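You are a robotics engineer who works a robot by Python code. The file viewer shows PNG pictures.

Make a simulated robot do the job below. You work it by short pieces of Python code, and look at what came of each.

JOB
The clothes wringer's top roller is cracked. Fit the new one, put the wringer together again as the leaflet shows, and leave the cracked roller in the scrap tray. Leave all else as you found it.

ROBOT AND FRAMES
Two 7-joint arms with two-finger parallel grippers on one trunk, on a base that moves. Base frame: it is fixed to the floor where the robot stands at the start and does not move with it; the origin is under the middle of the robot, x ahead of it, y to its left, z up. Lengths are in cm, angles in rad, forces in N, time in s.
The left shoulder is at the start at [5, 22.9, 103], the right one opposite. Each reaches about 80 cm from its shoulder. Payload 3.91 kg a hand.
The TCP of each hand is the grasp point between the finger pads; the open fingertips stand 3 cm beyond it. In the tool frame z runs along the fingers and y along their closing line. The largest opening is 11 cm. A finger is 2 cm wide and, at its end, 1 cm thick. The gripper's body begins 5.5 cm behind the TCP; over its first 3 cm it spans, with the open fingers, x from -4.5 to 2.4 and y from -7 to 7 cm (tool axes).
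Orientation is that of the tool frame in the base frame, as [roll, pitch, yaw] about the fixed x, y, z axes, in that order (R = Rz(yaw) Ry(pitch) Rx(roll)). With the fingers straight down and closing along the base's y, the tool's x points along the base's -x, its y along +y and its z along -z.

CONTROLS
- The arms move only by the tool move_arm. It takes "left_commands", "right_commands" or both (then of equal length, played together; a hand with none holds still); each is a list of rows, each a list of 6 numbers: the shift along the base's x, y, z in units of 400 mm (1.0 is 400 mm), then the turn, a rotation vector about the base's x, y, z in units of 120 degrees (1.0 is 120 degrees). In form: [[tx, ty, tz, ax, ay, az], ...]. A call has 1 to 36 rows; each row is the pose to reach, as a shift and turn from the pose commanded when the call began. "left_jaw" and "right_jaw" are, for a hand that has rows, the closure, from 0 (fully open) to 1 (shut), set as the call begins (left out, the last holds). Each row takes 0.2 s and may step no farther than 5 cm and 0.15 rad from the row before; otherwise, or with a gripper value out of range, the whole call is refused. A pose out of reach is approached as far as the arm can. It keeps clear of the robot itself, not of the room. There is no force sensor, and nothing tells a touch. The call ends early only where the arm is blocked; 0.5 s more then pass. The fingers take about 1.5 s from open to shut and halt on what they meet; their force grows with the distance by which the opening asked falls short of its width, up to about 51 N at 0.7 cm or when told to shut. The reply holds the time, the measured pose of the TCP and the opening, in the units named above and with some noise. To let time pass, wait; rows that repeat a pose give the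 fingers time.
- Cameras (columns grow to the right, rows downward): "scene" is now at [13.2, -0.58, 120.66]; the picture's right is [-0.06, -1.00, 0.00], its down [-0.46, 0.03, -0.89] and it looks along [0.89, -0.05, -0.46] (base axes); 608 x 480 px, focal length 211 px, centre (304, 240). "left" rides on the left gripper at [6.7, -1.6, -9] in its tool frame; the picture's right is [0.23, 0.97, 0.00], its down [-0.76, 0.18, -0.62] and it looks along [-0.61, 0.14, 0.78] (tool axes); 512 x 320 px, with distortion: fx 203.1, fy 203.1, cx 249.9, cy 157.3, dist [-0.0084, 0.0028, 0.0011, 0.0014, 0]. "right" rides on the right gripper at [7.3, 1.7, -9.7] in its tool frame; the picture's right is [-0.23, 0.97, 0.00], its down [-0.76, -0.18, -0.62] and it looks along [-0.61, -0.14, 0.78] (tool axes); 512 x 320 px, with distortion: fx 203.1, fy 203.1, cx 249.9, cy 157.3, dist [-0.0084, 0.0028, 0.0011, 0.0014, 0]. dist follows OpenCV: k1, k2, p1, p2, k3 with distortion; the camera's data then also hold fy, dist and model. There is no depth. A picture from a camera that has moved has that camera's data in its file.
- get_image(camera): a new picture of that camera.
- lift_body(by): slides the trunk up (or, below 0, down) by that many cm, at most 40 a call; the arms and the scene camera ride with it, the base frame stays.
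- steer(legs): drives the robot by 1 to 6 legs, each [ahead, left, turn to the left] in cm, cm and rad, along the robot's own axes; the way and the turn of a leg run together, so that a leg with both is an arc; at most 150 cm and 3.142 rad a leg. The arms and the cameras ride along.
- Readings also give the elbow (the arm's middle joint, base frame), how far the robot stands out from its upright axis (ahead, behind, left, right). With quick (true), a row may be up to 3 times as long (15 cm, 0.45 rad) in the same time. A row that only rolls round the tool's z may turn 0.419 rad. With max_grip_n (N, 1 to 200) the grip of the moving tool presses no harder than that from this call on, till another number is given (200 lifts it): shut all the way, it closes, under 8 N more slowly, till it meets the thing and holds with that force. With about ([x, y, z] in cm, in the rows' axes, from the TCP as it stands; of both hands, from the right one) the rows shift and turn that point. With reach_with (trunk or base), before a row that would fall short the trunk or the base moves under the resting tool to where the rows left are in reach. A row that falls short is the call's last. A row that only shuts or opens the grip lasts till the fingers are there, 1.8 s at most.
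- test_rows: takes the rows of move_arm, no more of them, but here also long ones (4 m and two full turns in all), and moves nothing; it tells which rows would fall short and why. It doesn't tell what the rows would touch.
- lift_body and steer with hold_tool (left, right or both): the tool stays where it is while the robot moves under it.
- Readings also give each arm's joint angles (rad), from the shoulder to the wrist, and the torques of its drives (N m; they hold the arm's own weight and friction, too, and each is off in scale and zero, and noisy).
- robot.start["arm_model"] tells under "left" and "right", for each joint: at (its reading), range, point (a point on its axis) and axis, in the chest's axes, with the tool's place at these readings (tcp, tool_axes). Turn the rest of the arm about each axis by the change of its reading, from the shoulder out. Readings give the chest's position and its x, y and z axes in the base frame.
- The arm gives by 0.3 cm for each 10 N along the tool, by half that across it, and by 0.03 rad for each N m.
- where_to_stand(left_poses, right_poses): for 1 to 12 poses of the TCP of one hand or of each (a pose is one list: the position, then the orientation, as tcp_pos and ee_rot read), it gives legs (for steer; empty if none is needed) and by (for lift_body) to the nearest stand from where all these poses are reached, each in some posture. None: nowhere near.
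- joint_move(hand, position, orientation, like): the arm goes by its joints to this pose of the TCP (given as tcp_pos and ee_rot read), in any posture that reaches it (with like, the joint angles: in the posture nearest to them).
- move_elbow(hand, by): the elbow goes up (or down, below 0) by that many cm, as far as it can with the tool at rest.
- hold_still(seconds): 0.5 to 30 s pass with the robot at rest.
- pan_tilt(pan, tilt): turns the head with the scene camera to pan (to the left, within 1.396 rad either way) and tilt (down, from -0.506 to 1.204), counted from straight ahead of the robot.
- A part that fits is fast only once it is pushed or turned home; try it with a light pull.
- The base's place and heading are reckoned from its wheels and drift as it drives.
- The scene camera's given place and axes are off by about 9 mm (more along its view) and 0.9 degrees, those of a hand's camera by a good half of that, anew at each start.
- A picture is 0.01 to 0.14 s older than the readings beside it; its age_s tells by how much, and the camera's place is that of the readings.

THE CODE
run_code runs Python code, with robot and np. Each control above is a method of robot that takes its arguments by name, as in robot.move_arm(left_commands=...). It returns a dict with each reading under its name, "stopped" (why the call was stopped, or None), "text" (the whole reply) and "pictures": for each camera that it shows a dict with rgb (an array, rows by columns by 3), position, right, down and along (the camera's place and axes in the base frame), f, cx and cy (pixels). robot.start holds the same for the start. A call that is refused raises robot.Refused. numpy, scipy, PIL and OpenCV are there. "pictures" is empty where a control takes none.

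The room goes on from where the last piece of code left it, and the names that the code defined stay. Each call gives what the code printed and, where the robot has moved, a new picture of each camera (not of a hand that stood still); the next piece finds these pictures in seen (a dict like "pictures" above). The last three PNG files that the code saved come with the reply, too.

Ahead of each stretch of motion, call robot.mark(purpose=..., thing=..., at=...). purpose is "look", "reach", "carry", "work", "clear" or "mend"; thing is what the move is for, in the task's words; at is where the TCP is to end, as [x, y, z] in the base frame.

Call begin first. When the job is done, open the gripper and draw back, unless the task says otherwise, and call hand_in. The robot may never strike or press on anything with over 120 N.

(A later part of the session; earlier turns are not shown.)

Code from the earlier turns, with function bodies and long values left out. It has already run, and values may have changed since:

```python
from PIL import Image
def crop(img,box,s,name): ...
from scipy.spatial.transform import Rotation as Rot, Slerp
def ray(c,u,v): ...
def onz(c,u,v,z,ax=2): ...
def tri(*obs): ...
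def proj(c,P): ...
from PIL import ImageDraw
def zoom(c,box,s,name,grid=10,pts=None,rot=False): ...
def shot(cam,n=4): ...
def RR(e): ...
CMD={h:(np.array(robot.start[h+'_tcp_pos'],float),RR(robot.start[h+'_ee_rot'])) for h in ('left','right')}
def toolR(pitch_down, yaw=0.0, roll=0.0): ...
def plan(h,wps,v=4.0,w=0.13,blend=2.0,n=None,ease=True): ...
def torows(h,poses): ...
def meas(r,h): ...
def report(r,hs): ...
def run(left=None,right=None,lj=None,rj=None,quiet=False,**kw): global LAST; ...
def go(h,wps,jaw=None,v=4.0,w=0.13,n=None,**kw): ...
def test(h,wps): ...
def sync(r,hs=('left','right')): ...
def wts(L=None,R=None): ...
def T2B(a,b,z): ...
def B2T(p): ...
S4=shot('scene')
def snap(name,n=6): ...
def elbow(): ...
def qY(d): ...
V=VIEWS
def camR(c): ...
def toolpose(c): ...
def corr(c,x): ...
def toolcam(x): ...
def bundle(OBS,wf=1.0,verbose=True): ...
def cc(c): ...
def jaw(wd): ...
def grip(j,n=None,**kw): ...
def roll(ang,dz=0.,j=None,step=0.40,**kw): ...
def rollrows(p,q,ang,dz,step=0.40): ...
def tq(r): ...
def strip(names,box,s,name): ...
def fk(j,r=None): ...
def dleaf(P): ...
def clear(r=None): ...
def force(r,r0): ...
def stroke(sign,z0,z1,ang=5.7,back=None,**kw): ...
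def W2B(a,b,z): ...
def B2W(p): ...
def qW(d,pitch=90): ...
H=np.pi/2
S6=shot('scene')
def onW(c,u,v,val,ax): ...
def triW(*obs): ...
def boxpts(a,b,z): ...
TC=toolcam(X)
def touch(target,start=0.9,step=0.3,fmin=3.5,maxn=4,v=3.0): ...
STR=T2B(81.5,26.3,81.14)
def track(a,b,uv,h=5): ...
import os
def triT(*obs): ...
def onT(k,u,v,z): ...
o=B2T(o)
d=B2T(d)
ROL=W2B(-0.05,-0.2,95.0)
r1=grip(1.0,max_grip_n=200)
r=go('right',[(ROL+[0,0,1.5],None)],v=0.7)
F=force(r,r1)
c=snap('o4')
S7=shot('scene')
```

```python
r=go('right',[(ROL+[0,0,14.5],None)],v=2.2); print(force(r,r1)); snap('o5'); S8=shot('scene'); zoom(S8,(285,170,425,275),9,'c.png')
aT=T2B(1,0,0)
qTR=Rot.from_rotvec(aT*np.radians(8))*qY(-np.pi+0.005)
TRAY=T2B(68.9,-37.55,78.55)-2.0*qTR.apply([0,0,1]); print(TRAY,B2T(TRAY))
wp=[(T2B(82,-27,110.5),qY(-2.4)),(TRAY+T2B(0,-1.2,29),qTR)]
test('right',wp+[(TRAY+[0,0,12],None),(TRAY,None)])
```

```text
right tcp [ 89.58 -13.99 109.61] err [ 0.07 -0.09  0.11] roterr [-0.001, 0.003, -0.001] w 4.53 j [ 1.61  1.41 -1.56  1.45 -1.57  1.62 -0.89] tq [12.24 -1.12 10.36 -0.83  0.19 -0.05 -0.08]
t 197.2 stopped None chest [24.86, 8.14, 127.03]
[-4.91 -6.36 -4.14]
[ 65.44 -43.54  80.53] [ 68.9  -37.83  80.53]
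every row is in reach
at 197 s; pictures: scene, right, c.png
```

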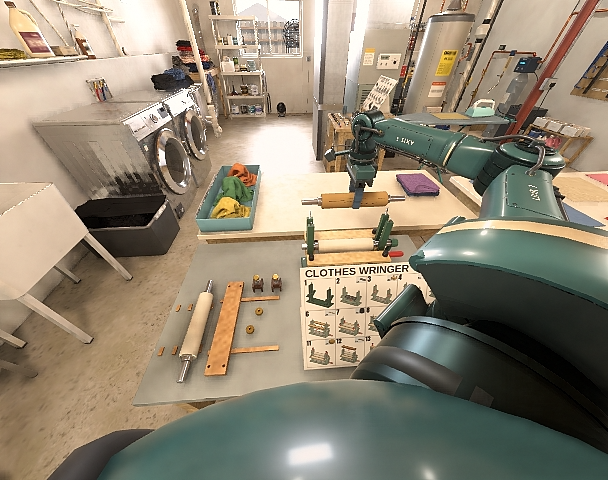

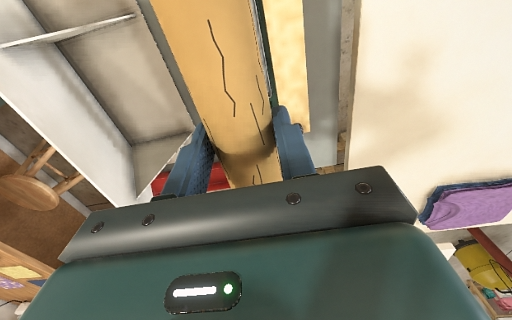

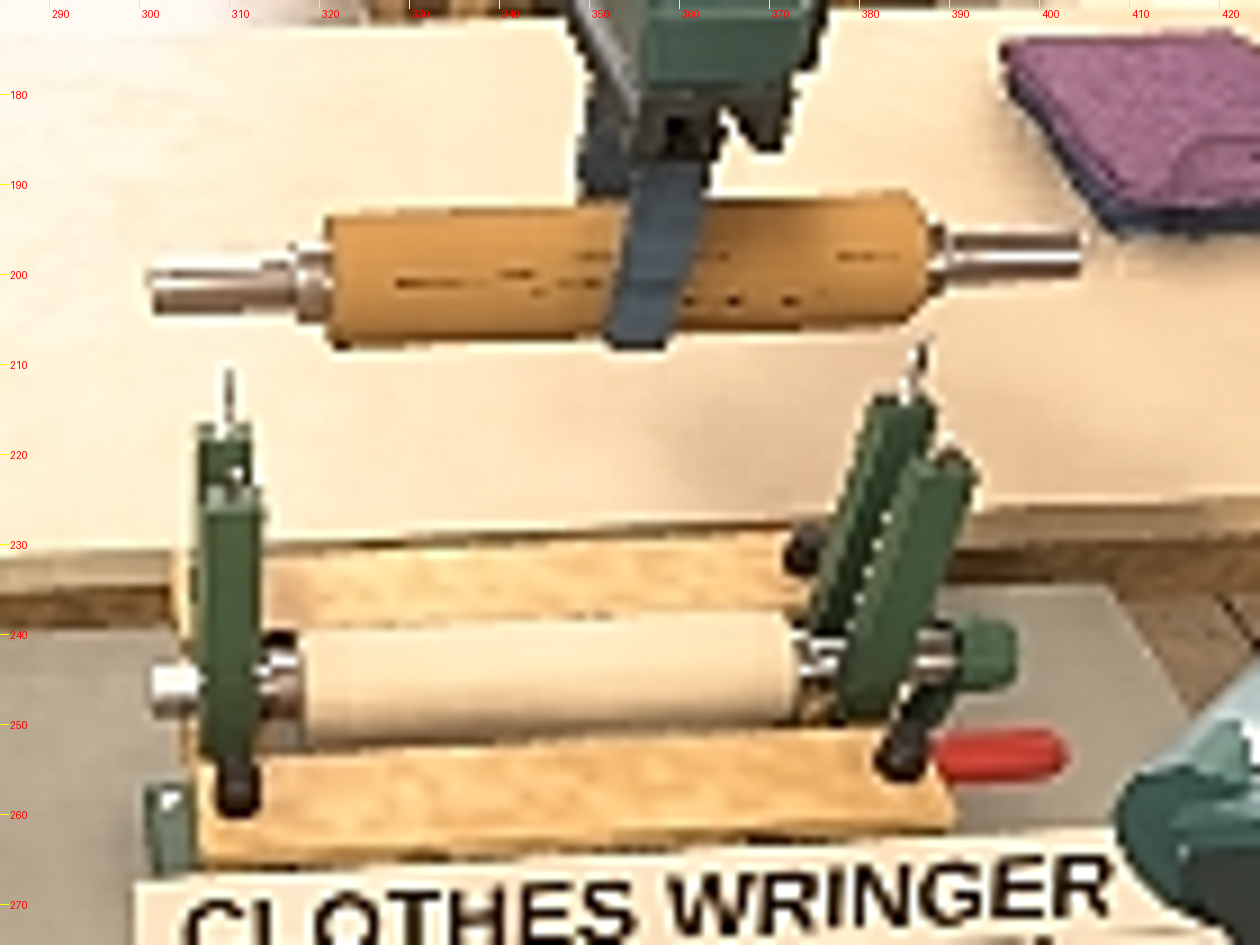

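```python
r=go('right',wp+[(TRAY+T2B(0,-1.2,20),None)],v=3.5,w=0.12); clear()
c=snap('o6')
rim=[T2B(a,b,78.5) for a in (51.3,60,69,78,86.9) for b in (-33.4,-41.6)]
zoom(c,(60,0,440,200),4,'a.png',pts=proj(cc(c),rim+[T2B(69.3,-31.1,101.5),T2B(54.5,-31.1,76.2),T2B(74.1,-30.6,76.2)]))
```

```text
right tcp [ 65.3  -45.02 100.5 ] err [-0.04 -0.28 -0.03] roterr [0.0, 0.004, 0.003] w 4.53 j [ 1.77  2.39 -1.8   1.55 -1.58  1.51 -0.17] tq [-4.51 -3.31 10.5   0.89  0.49  0.22 -0.04]
t 201.0 stopped None chest [24.82, 8.09, 127.07]
S [ 42.09  -4.79 127.05] E [ 39.69 -35.39 122.27] W [ 68.89 -41.89 119.29] axis-to-leaflet upper 36.0 fore 20.6
at 201 s; pictures: scene, right, a.png
```

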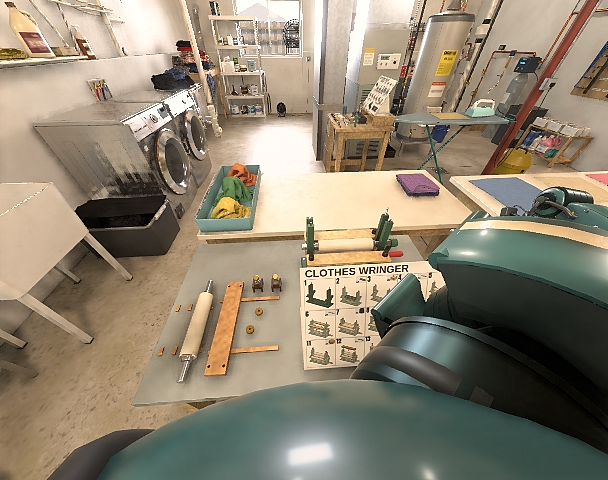

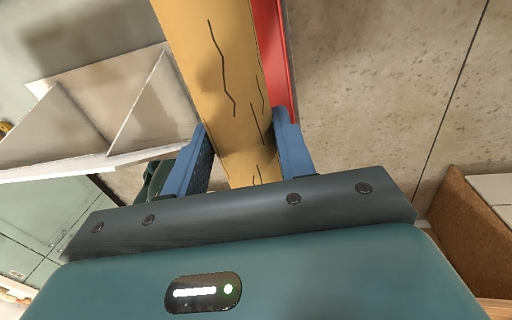

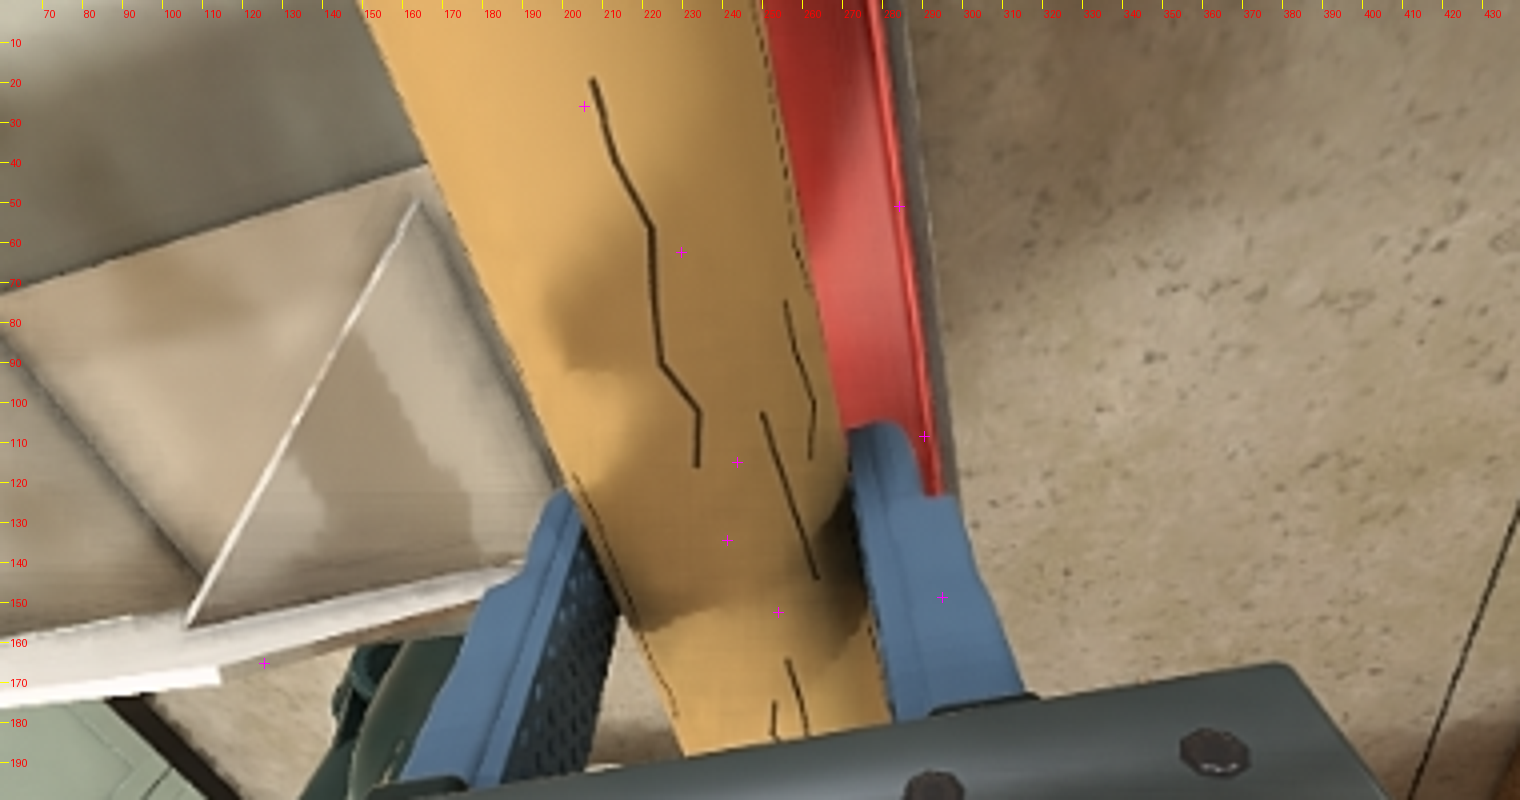

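```python
r=go('right',[(TRAY+T2B(0,0,4.5),None)],v=3); clear()
c=snap('o7'); zoom(c,(60,0,440,200),4,'a.png',pts=proj(cc(c),rim))
print(B2T(r['right_tcp_pos']))
```

```text
right tcp [ 65.45 -43.81  84.99] err [ 0.01 -0.27 -0.04] roterr [0.0, 0.004, 0.003] w 4.53 j [ 2.05  2.35 -2.3   1.32 -1.68  1.18 -0.25] tq [-3.74 -9.01  9.58  1.46  0.47  0.21 -0.04]
t 202.7 stopped None chest [24.85, 8.15, 127.33]
S [ 42.11  -4.73 127.31] E [ 42.48 -33.85 116.53] W [ 68.8  -40.76 103.74] axis-to-leaflet upper 30.6 fore 9.7
[ 68.93 -38.1   84.99]
at 203 s; pictures: scene, right, a.png
```

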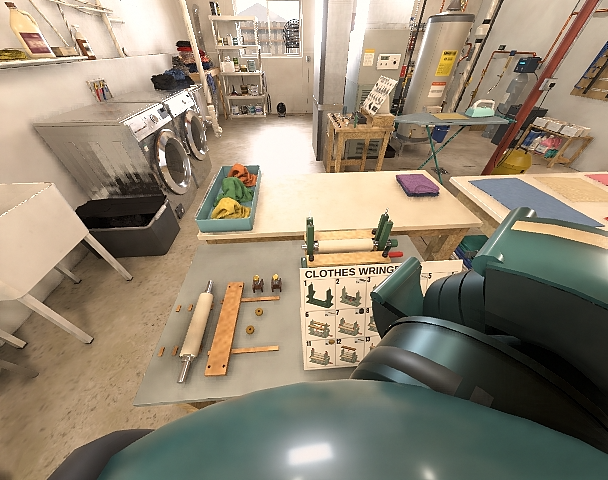

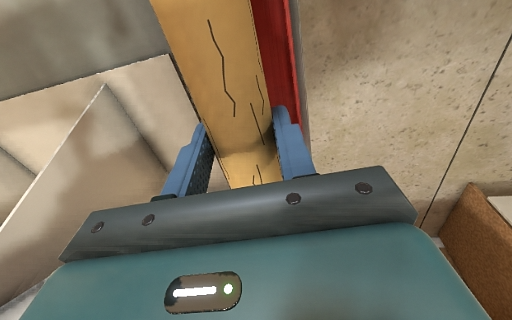

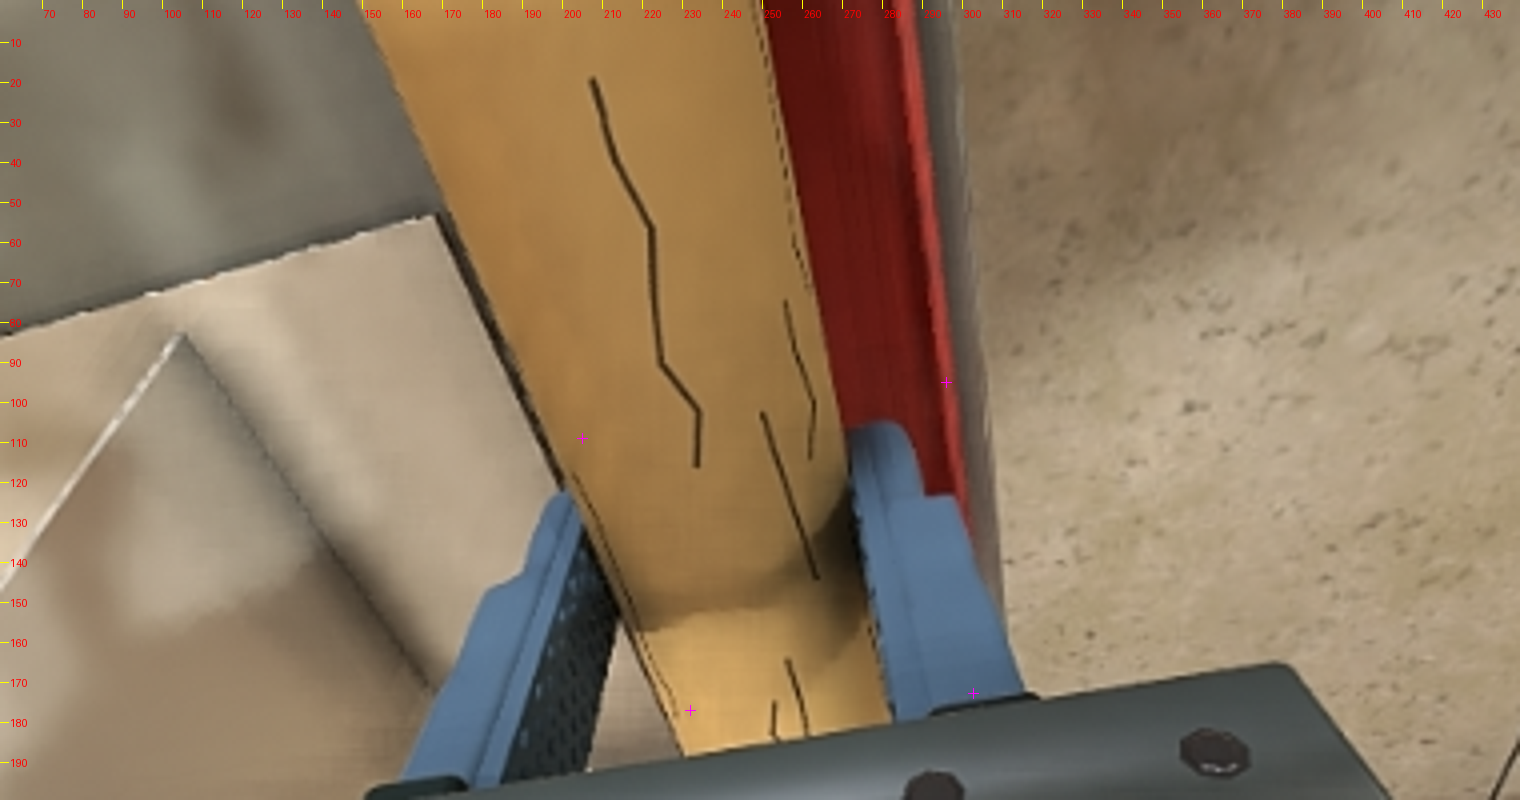

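```python
r,F=touch(TRAY+T2B(0,0.35,0.0),start=1.0,step=0.25,fmin=7,v=1.5)
c=snap('o8'); print(B2T(r['right_tcp_pos']))
```

```text
S [ 42.24  -4.8  127.24] E [ 43.44 -33.15 114.61] W [ 69.   -40.19 100.42] axis-to-leaflet upper 28.8 fore 8.5
cmd z 80.53 tcp [65.42, -43.18, 80.57] e0 0.02 F [-0.9  -0.31  1.63]
cmd z 80.28 tcp [65.45, -43.18, 80.52] e0 0.02 F [-2.37  0.34  9.  ]
[ 68.88 -37.47  80.52]
at 206 s; pictures: scene, right
```

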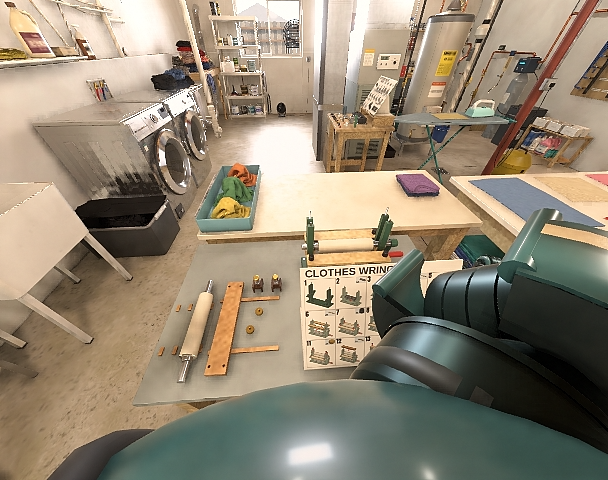

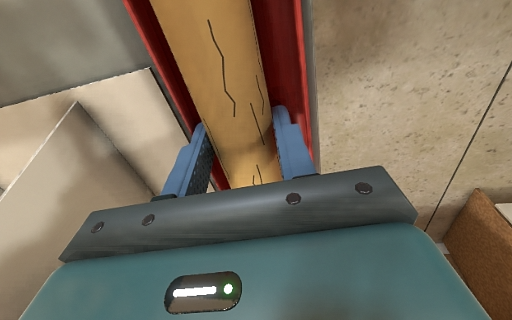

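```python
robot.mark(purpose='clear',thing='cracked roller',at=list(TRAY+T2B(0,-2,29)))
p0,_=CMD['right']
r=grip(jaw(5.2),quiet=True)
r=go('right',[(p0-6*qTR.apply([0,0,1]),None),(p0+T2B(2,-2,29),None)],v=3.5); clear()
c=snap('o9'); zoom(c,(100,0,400,200),5,'a.png',pts=proj(cc(c),rim))
# the new roller, from earlier pictures
o=Image.new('RGB',(1500,1000))
for i,(k,bx) in enumerate((('r6',(370,0,470,80)),('s6',(420,0,512,73)),('n4',(370,70,512,170)),('b5',(290,100,400,188)))):
    zoom(V[k],bx,min(750/(bx[2]-bx[0]),500/(bx[3]-bx[1])),'t.png'); o.paste(Image.open('t.png'),(750*(i%2),500*(i//2)))
os.remove('t.png'); o.save('b.png')
```

```text
right tcp [ 67.25 -45.4  109.32] err [-0.04 -0.04  0.04] roterr [0.001, 0.004, 0.005] w 5.28 j [ 1.66  2.31 -1.53  1.5  -1.5   1.69 -0.15] tq [-3.7  -1.23  7.6  -0.16  0.29  0.1  -0.06]
t 208.6 stopped None chest [24.97, 8.22, 126.97]
S [ 42.23  -4.65 126.97] E [ 41.81 -35.67 125.4 ] W [ 71.04 -42.15 128.1 ] axis-to-leaflet upper 36.3 fore 27.9
at 209 s; pictures: scene, right, a.png, b.png
```

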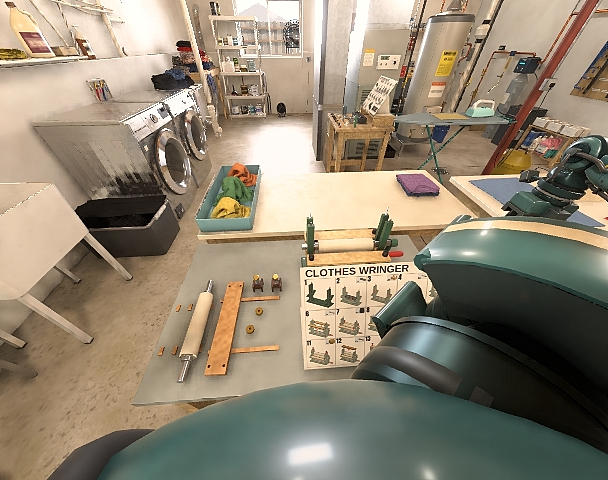

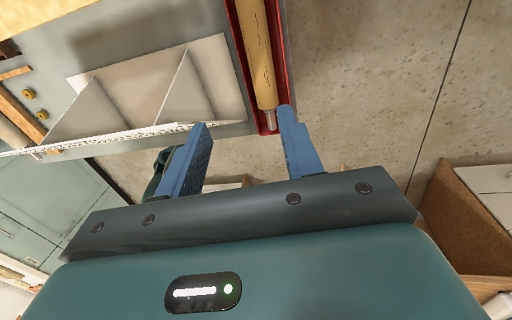

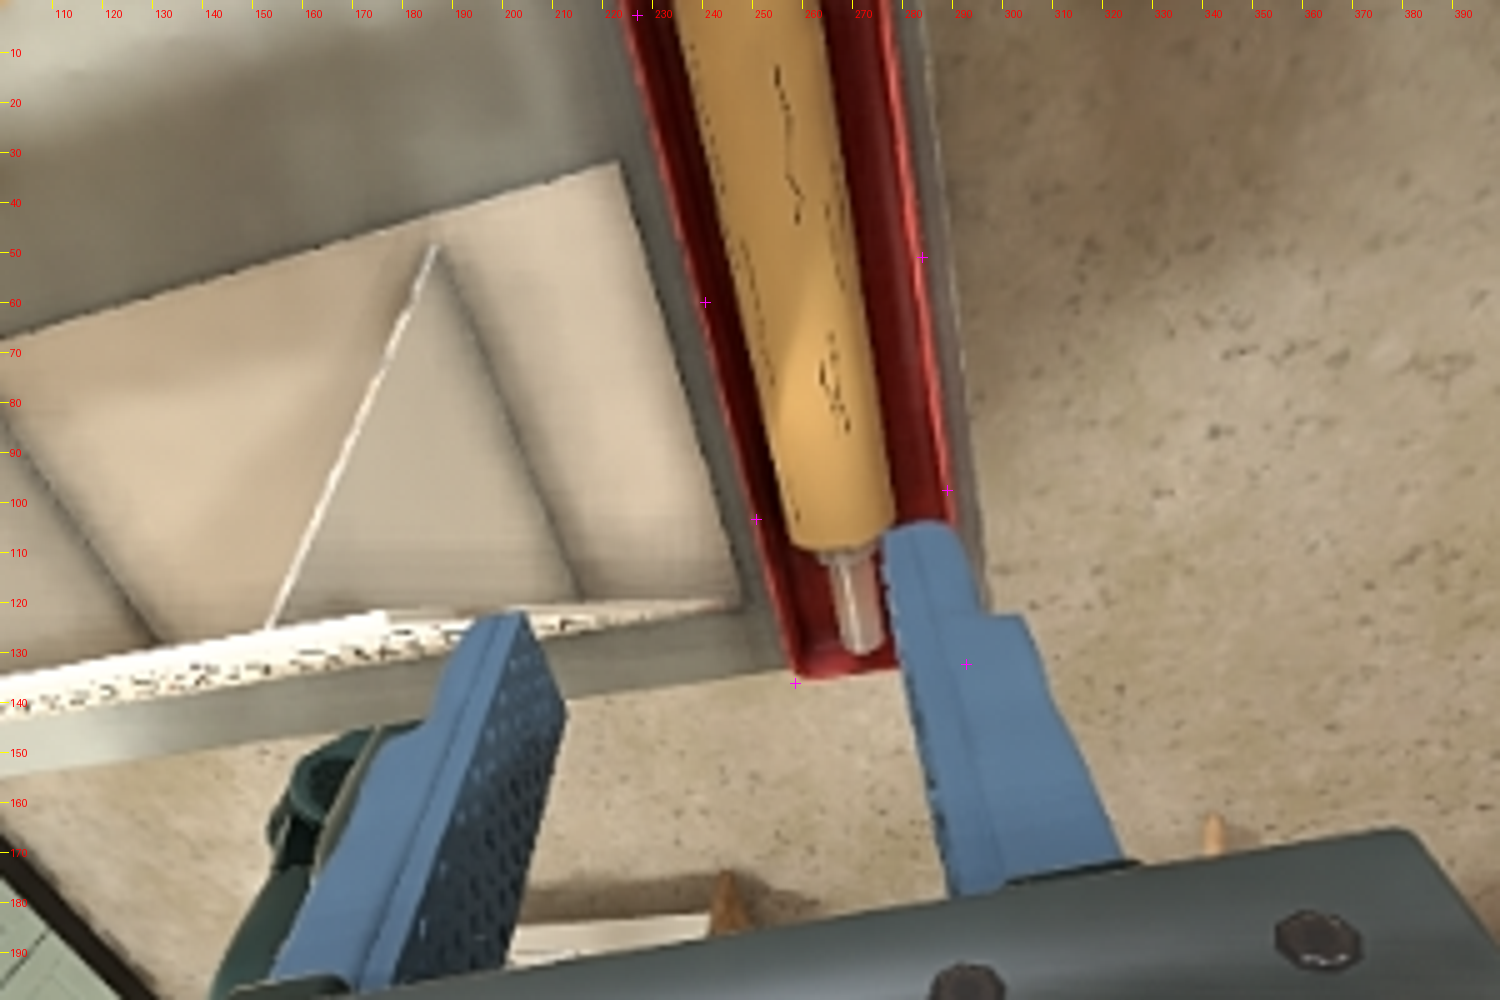

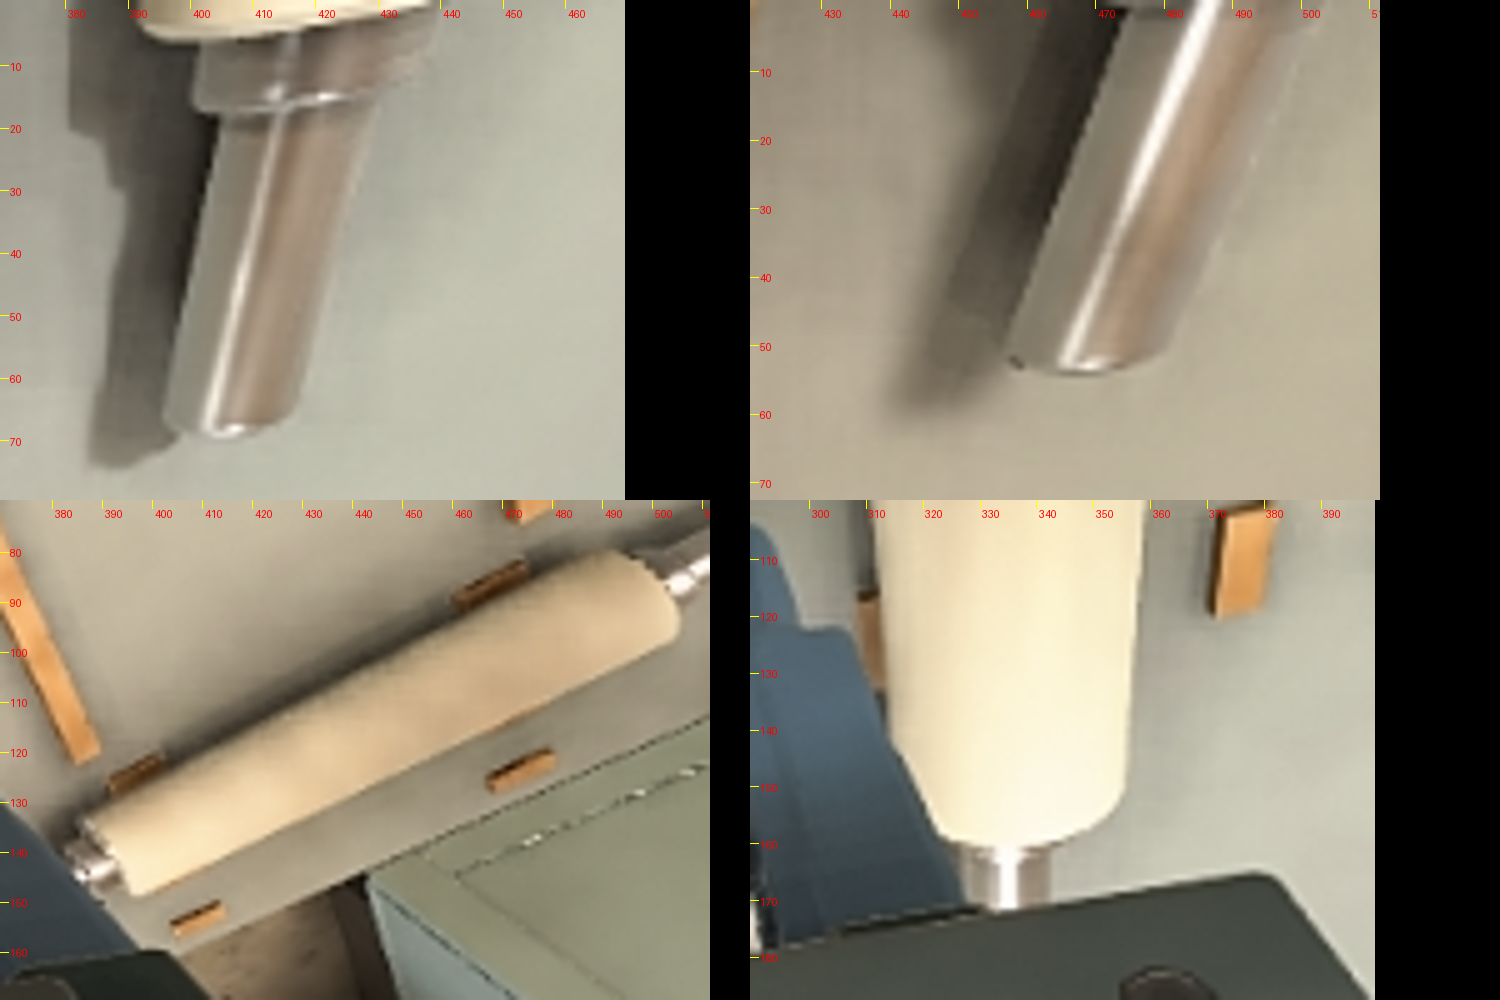

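```python
def circ(C,ax,r,n=40):
    ax=ax/np.linalg.norm(ax); e1=np.cross(ax,[0,0,1.]); e1/=np.linalg.norm(e1); e2=np.cross(ax,e1); t=np.linspace(0,2*np.pi,n)
    return C+r*(np.outer(np.cos(t),e1)+np.outer(np.sin(t),e2))
DIM=[(10.0,2.25),(11.0,1.5),(15.9,1.0)]
def rollerlines(C,ax): return [circ(C+sg*s*ax,ax,r) for sg in (1,-1) for s,r in DIM]
def over(c,box,s,lines,size=None):
    cam=cc(c) if 'tcp' in c else c
    im=Image.fromarray(c['rgb']).crop(box); im=im.resize((int(im.width*s),int(im.height*s)),Image.BICUBIC); d=ImageDraw.Draw(im)
    for L in lines:
        L=np.array(L)
        if ((L-cam['position'])@cam['along']).min()<1: continue
        uv=proj(cam,L); d.line([((u+.5-box[0])*s,(v+.5-box[1])*s) for u,v in uv],fill=(255,0,255))
    for u in range((box[0]//10+1)*10,box[2],10): x=(u+.5-box[0])*s; d.line([x,0,x,6],fill=(255,255,0)); d.text((x+2,6),str(u),fill=(255,0,0))
    for v in range((box[1]//10+1)*10,box[3],10): y=(v+.5-box[1])*s; d.line([0,y,6,y],fill=(255,255,0)); d.text((8,y-5),str(v),fill=(255,0,0))
    return im
def sheet(ims,name,cols=2):
    w=max(i.width for i in ims);h=max(i.height for i in ims); o=Image.new('RGB',(w*cols,h*((len(ims)+cols-1)//cols)))
    for k,i in enumerate(ims): o.paste(i,(w*(k%cols),h*(k//cols)))
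    o.save(name)
bW=W2B(0,1,0)-W2B(0,0,0); aW=W2B(1,0,0)-W2B(0,0,0)
L=rollerlines(W2B(-0.2,0,93.0),bW)
sheet([over(V['s2'],(190,55,285,125),8,L),over(V['s5'],(190,45,285,115),8,L),over(V['r2'],(205,45,300,115),8,L),over(V['r5'],(205,40,300,110),8,L)],'a.png')
print(triT(('r6',406,65.5),('s6',469,50)),onT('r6',406,65.5,78.25),onT('s6',469,50,78.25),onT('n4',498,88,78.25),onT('b5',335.5,151,78.25))
E=onT('r6',406,65.5,78.25)
NRC=T2B(E[0]-15.9,E[1],78.25)
L=rollerlines(NRC,aT)
sheet([over(V['r6'],(370,0,470,75),7,L),over(V['n7'],(430,0,512,80),7,L),over(V['n4'],(370,70,512,170),5.3,L),over(V['b5'],(290,110,390,185),7,L)],'b.png')
```

```text
(array([83.31, 43.66, 78.23]), array([0.05, 0.05])) [83.36 43.67 78.25] [83.24 43.62 78.25] [57.3  43.22 78.25] [77.63 43.66 78.25]
at 209 s; pictures: a.png, b.png
```

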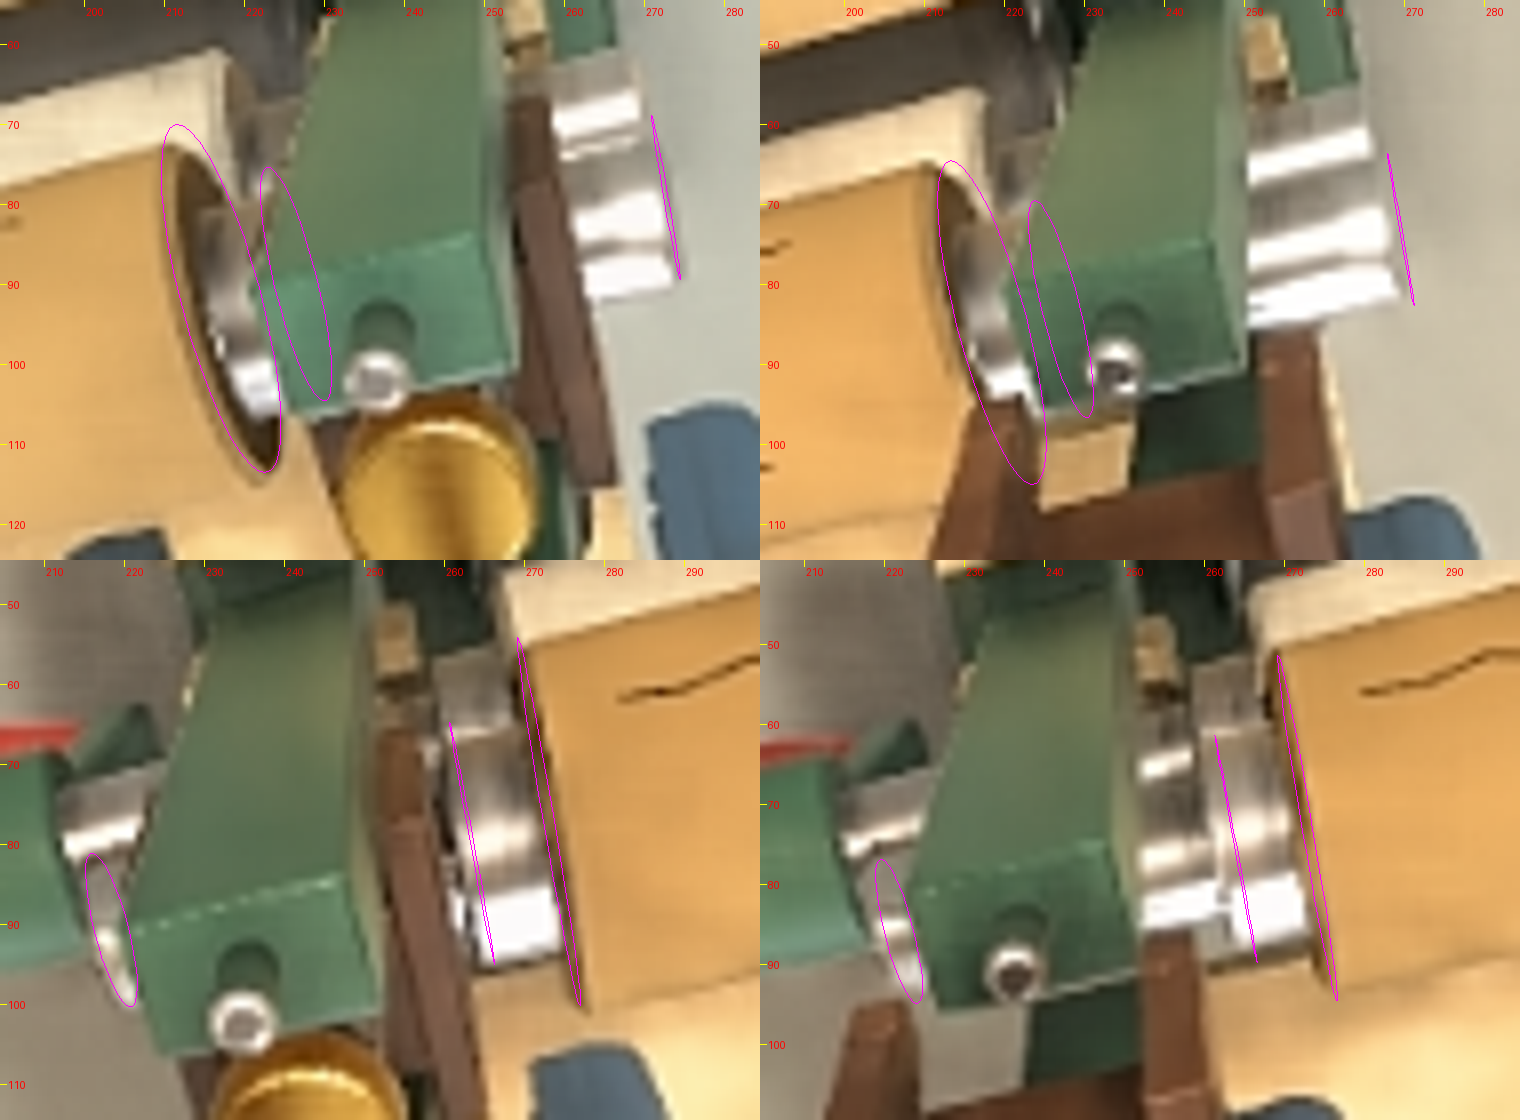

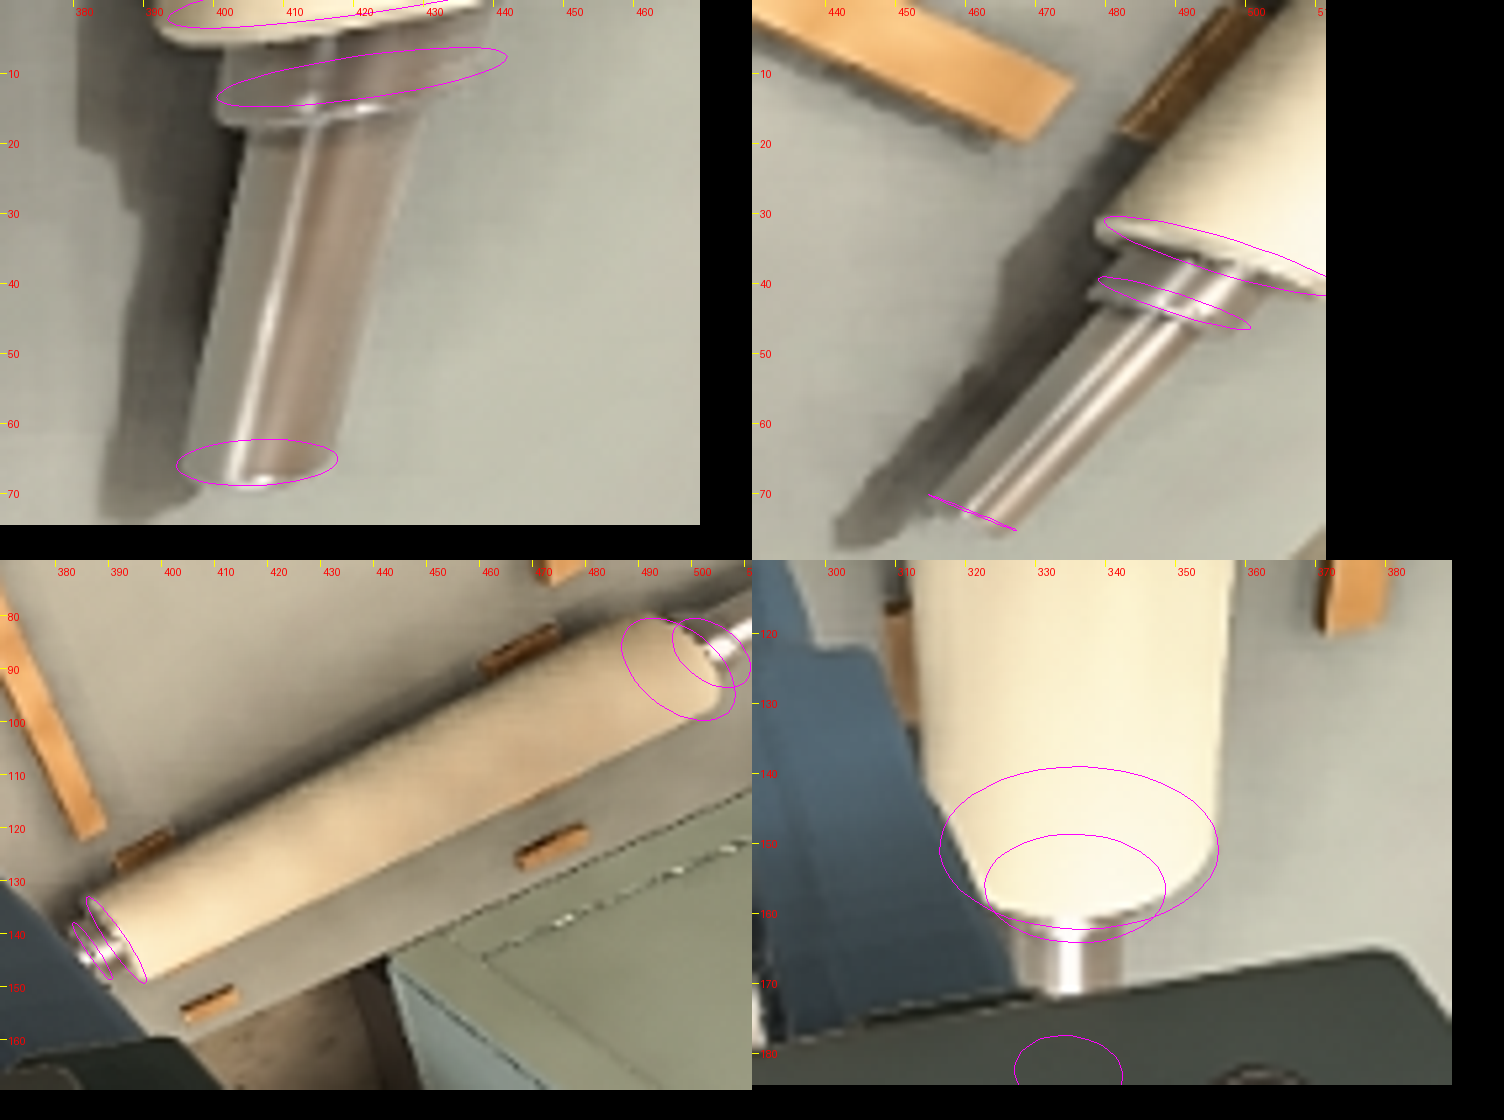

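```python
DIM=[(10.0,2.25),(11.1,1.45),(15.8,0.97)]
def qNR(yaw): return Rot.from_rotvec([0,0,yaw])*Rot.from_rotvec(aT*np.radians(12))*qY(-np.pi)
NRC=T2B(67.55,43.55,78.25); qn=qNR(0.01); zt=qn.apply([0,0,1])
wp=[(T2B(82,-15,111),qY(-np.pi)),(T2B(84,16,110),qY(-np.pi)),(T2B(78,38,102),qn)]
test('right',wp+[(NRC-2*zt,None)])
robot.mark(purpose='reach',thing='new roller',at=list(NRC-2*zt))
r=go('right',wp,jaw=jaw(7.5),v=4.5); clear()
c=snap('w1',8); over(c,(170,0,350,190),6,rollerlines(NRC,aT)).save('a.png')
```

```text
every row is in reach
right tcp [ 81.01  30.98 101.99] err [ 0.07 -0.26 -0.01] roterr [-0.002, 0.002, 0.003] w 7.53 j [ 1.45  0.42 -1.56  1.16 -1.62  1.28  1.39] tq [17.17  0.4   7.32  0.12  0.2  -0.16 -0.12]
t 213.6 stopped None chest [24.8, 8.21, 126.85]
S [ 42.06  -4.67 126.85] E [ 71.45   4.69 123.21] W [ 78.17  33.87 120.5 ] axis-to-leaflet upper 21.7 fore 21.3
at 214 s; pictures: scene, right, a.png
```

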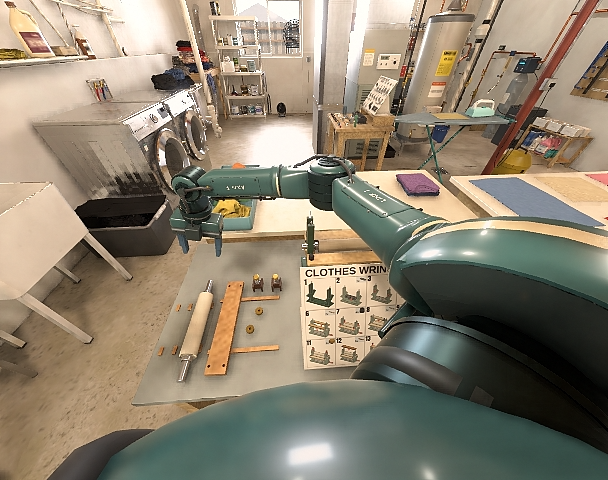

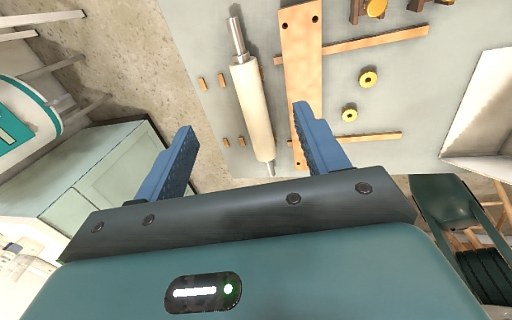

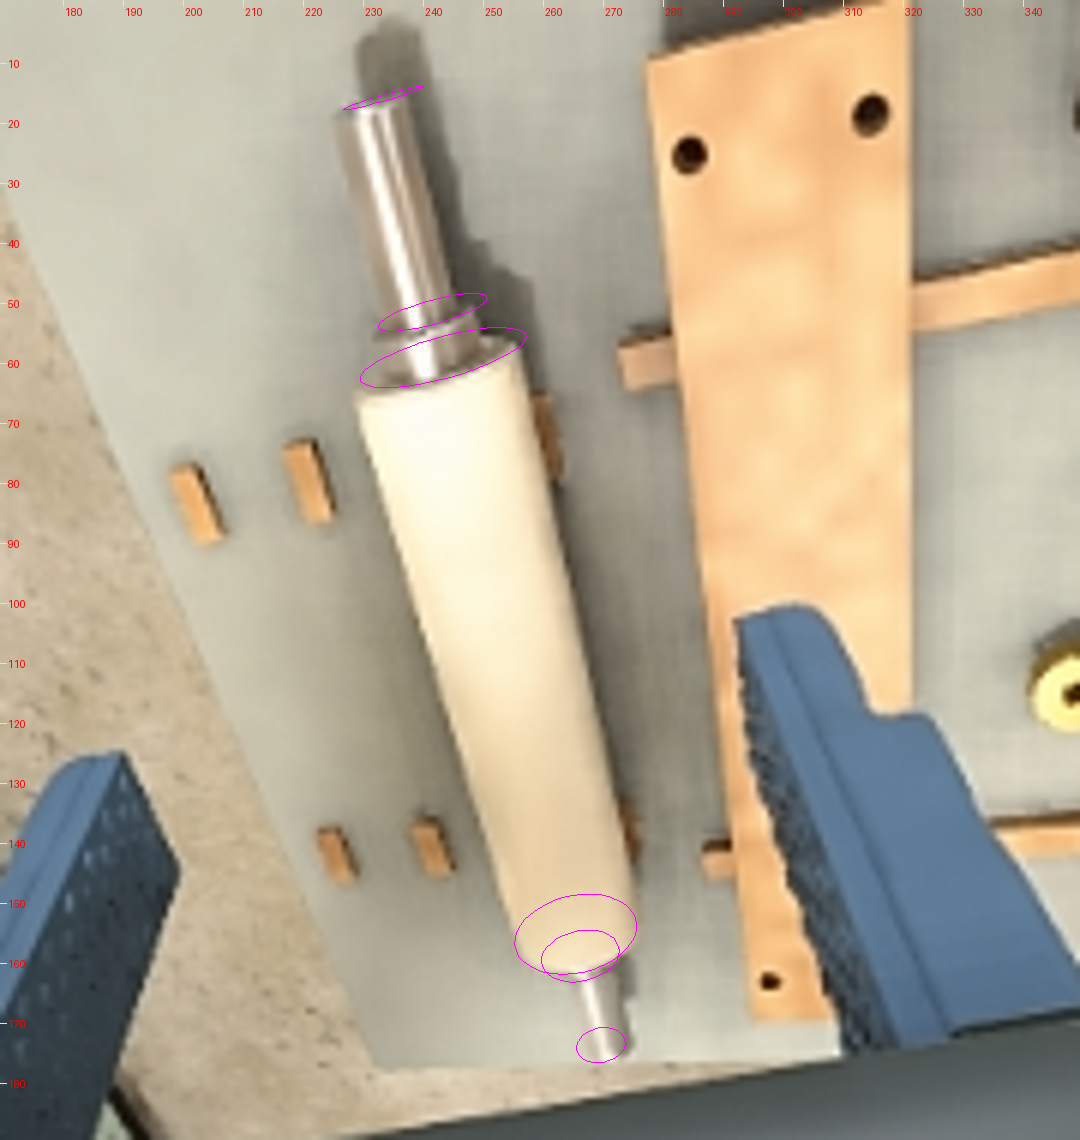

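```python
NRC=T2B(67.45,43.6,78.25); qn=qNR(0.005); zt=qn.apply([0,0,1]); axn=Rot.from_rotvec([0,0,0.005]).apply(aT)
r=go('right',[(NRC-13*zt+2*aT,qn),(NRC-9*zt,None)],jaw=jaw(6.0),v=3.5); clear(); print(B2T(r['right_tcp_pos']),B2T(CMD['right'][0]))
c=snap('w2',8); over(c,(150,0,350,190),6,rollerlines(NRC,axn)+[[NRC+sg*2.25*np.cross(axn,zt)+t*axn for t in np.linspace(-10,10,9)] for sg in (1,-1)]).save('a.png')
```

```text
right tcp [70.68 35.81 87.01] err [-0.08 -0.04 -0.04] roterr [-0.001, 0.007, -0.002] w 6.05 j [ 1.2   0.21 -1.68  1.12 -1.83  1.04  1.64] tq [16.01 -0.33  6.46  0.85  0.05 -0.26 -0.04]
t 215.4 stopped None chest [24.79, 8.22, 126.85]
S [ 42.05  -4.67 126.85] E [ 67.34   9.41 115.59] W [ 67.5   37.78 105.65] axis-to-leaflet upper 14.1 fore 12.8
[67.38 41.68 87.01] [67.46 41.73 87.05]
at 215 s; pictures: scene, right, a.png
```

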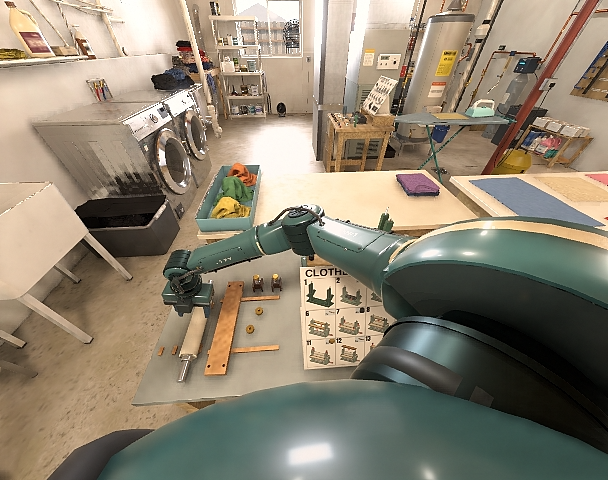

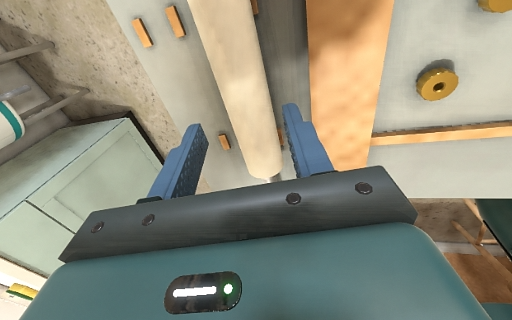

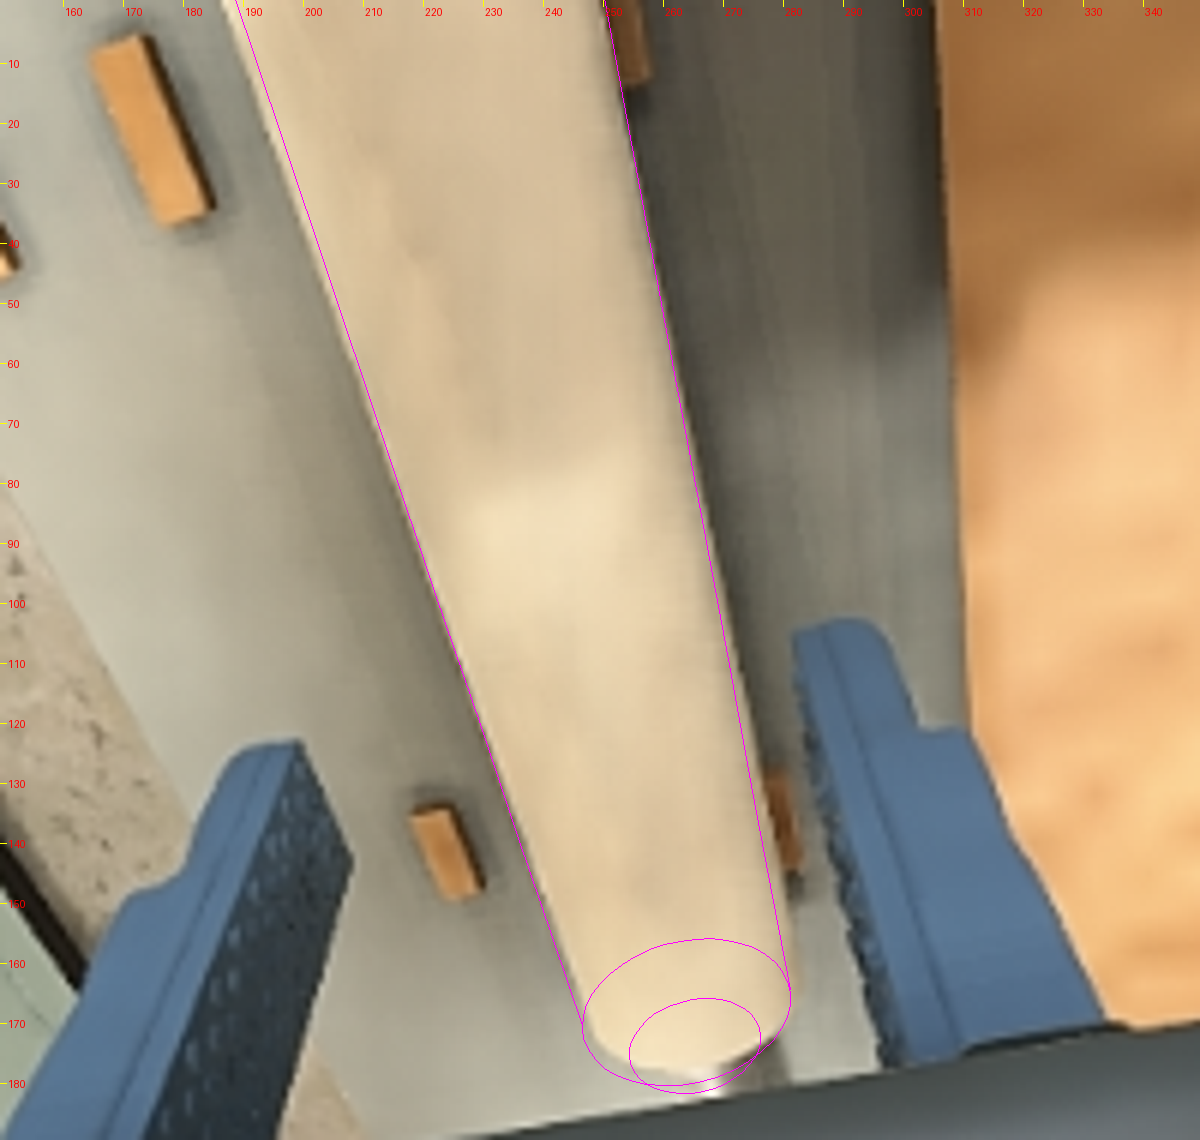

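```python
qn=qNR(0.016); zt=qn.apply([0,0,1]); NRC=T2B(67.47,43.6,78.25)
r=go('right',[(NRC-2*zt,qn)],v=2.5); clear(); snap('w3')
r1=grip(1.0); c=snap('w4'); print(B2T(r1['right_tcp_pos']),B2T(CMD['right'][0]))
robot.mark(purpose='carry',thing='new roller',at=list(W2B(0,0,95)))
r=go('right',[(NRC-2*zt+[0,0,4],None)],v=1.5); print(force(r,r1)); c=snap('w5')
sheet([over(V[k],(140,0,330,190),4,[]) for k in ('o5','w5')],'a.png')
```

```text
right tcp [70.95 37.21 80.2 ] err [ 0.05 -0.09 -0.01] roterr [-0.001, 0.006, -0.003] w 6.05 j [ 1.07  0.04 -1.68  0.76 -1.81  0.93  1.45] tq [15.73 -2.31  4.75  0.64  0.06 -0.27 -0.06]
t 216.7 stopped None chest [24.79, 8.22, 126.85]
S [ 42.05  -4.67 126.85] E [ 63.1   12.58 111.89] W [67.66 39.2  98.66] axis-to-leaflet upper 12.0 fore 11.3
right tcp [70.98 37.25 80.26] err [ 0.08 -0.05  0.05] roterr [-0.003, 0.004, 0.005] w 4.53 j [ 1.07  0.04 -1.68  0.76 -1.81  0.93  1.44] tq [17.39 -2.6   5.67  0.82  0.18 -0.21 -0.06]
t 218.1 stopped None chest [24.82, 8.23, 126.85]
[67.56 43.14 80.26] [67.48 43.18 80.21]
right tcp [71.02 37.37 84.33] err [0.12 0.07 0.12] roterr [0.002, 0.003, 0.004] w 4.53 j [ 1.15  0.12 -1.68  0.94 -1.82  1.    1.53] tq [20.61 -2.32  8.36  1.31  0.05 -0.51 -0.02]
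t 220.0 stopped None chest [24.75, 8.21, 126.97]
[-0.38  0.91 -7.58]
at 220 s; pictures: scene, right, a.png
```

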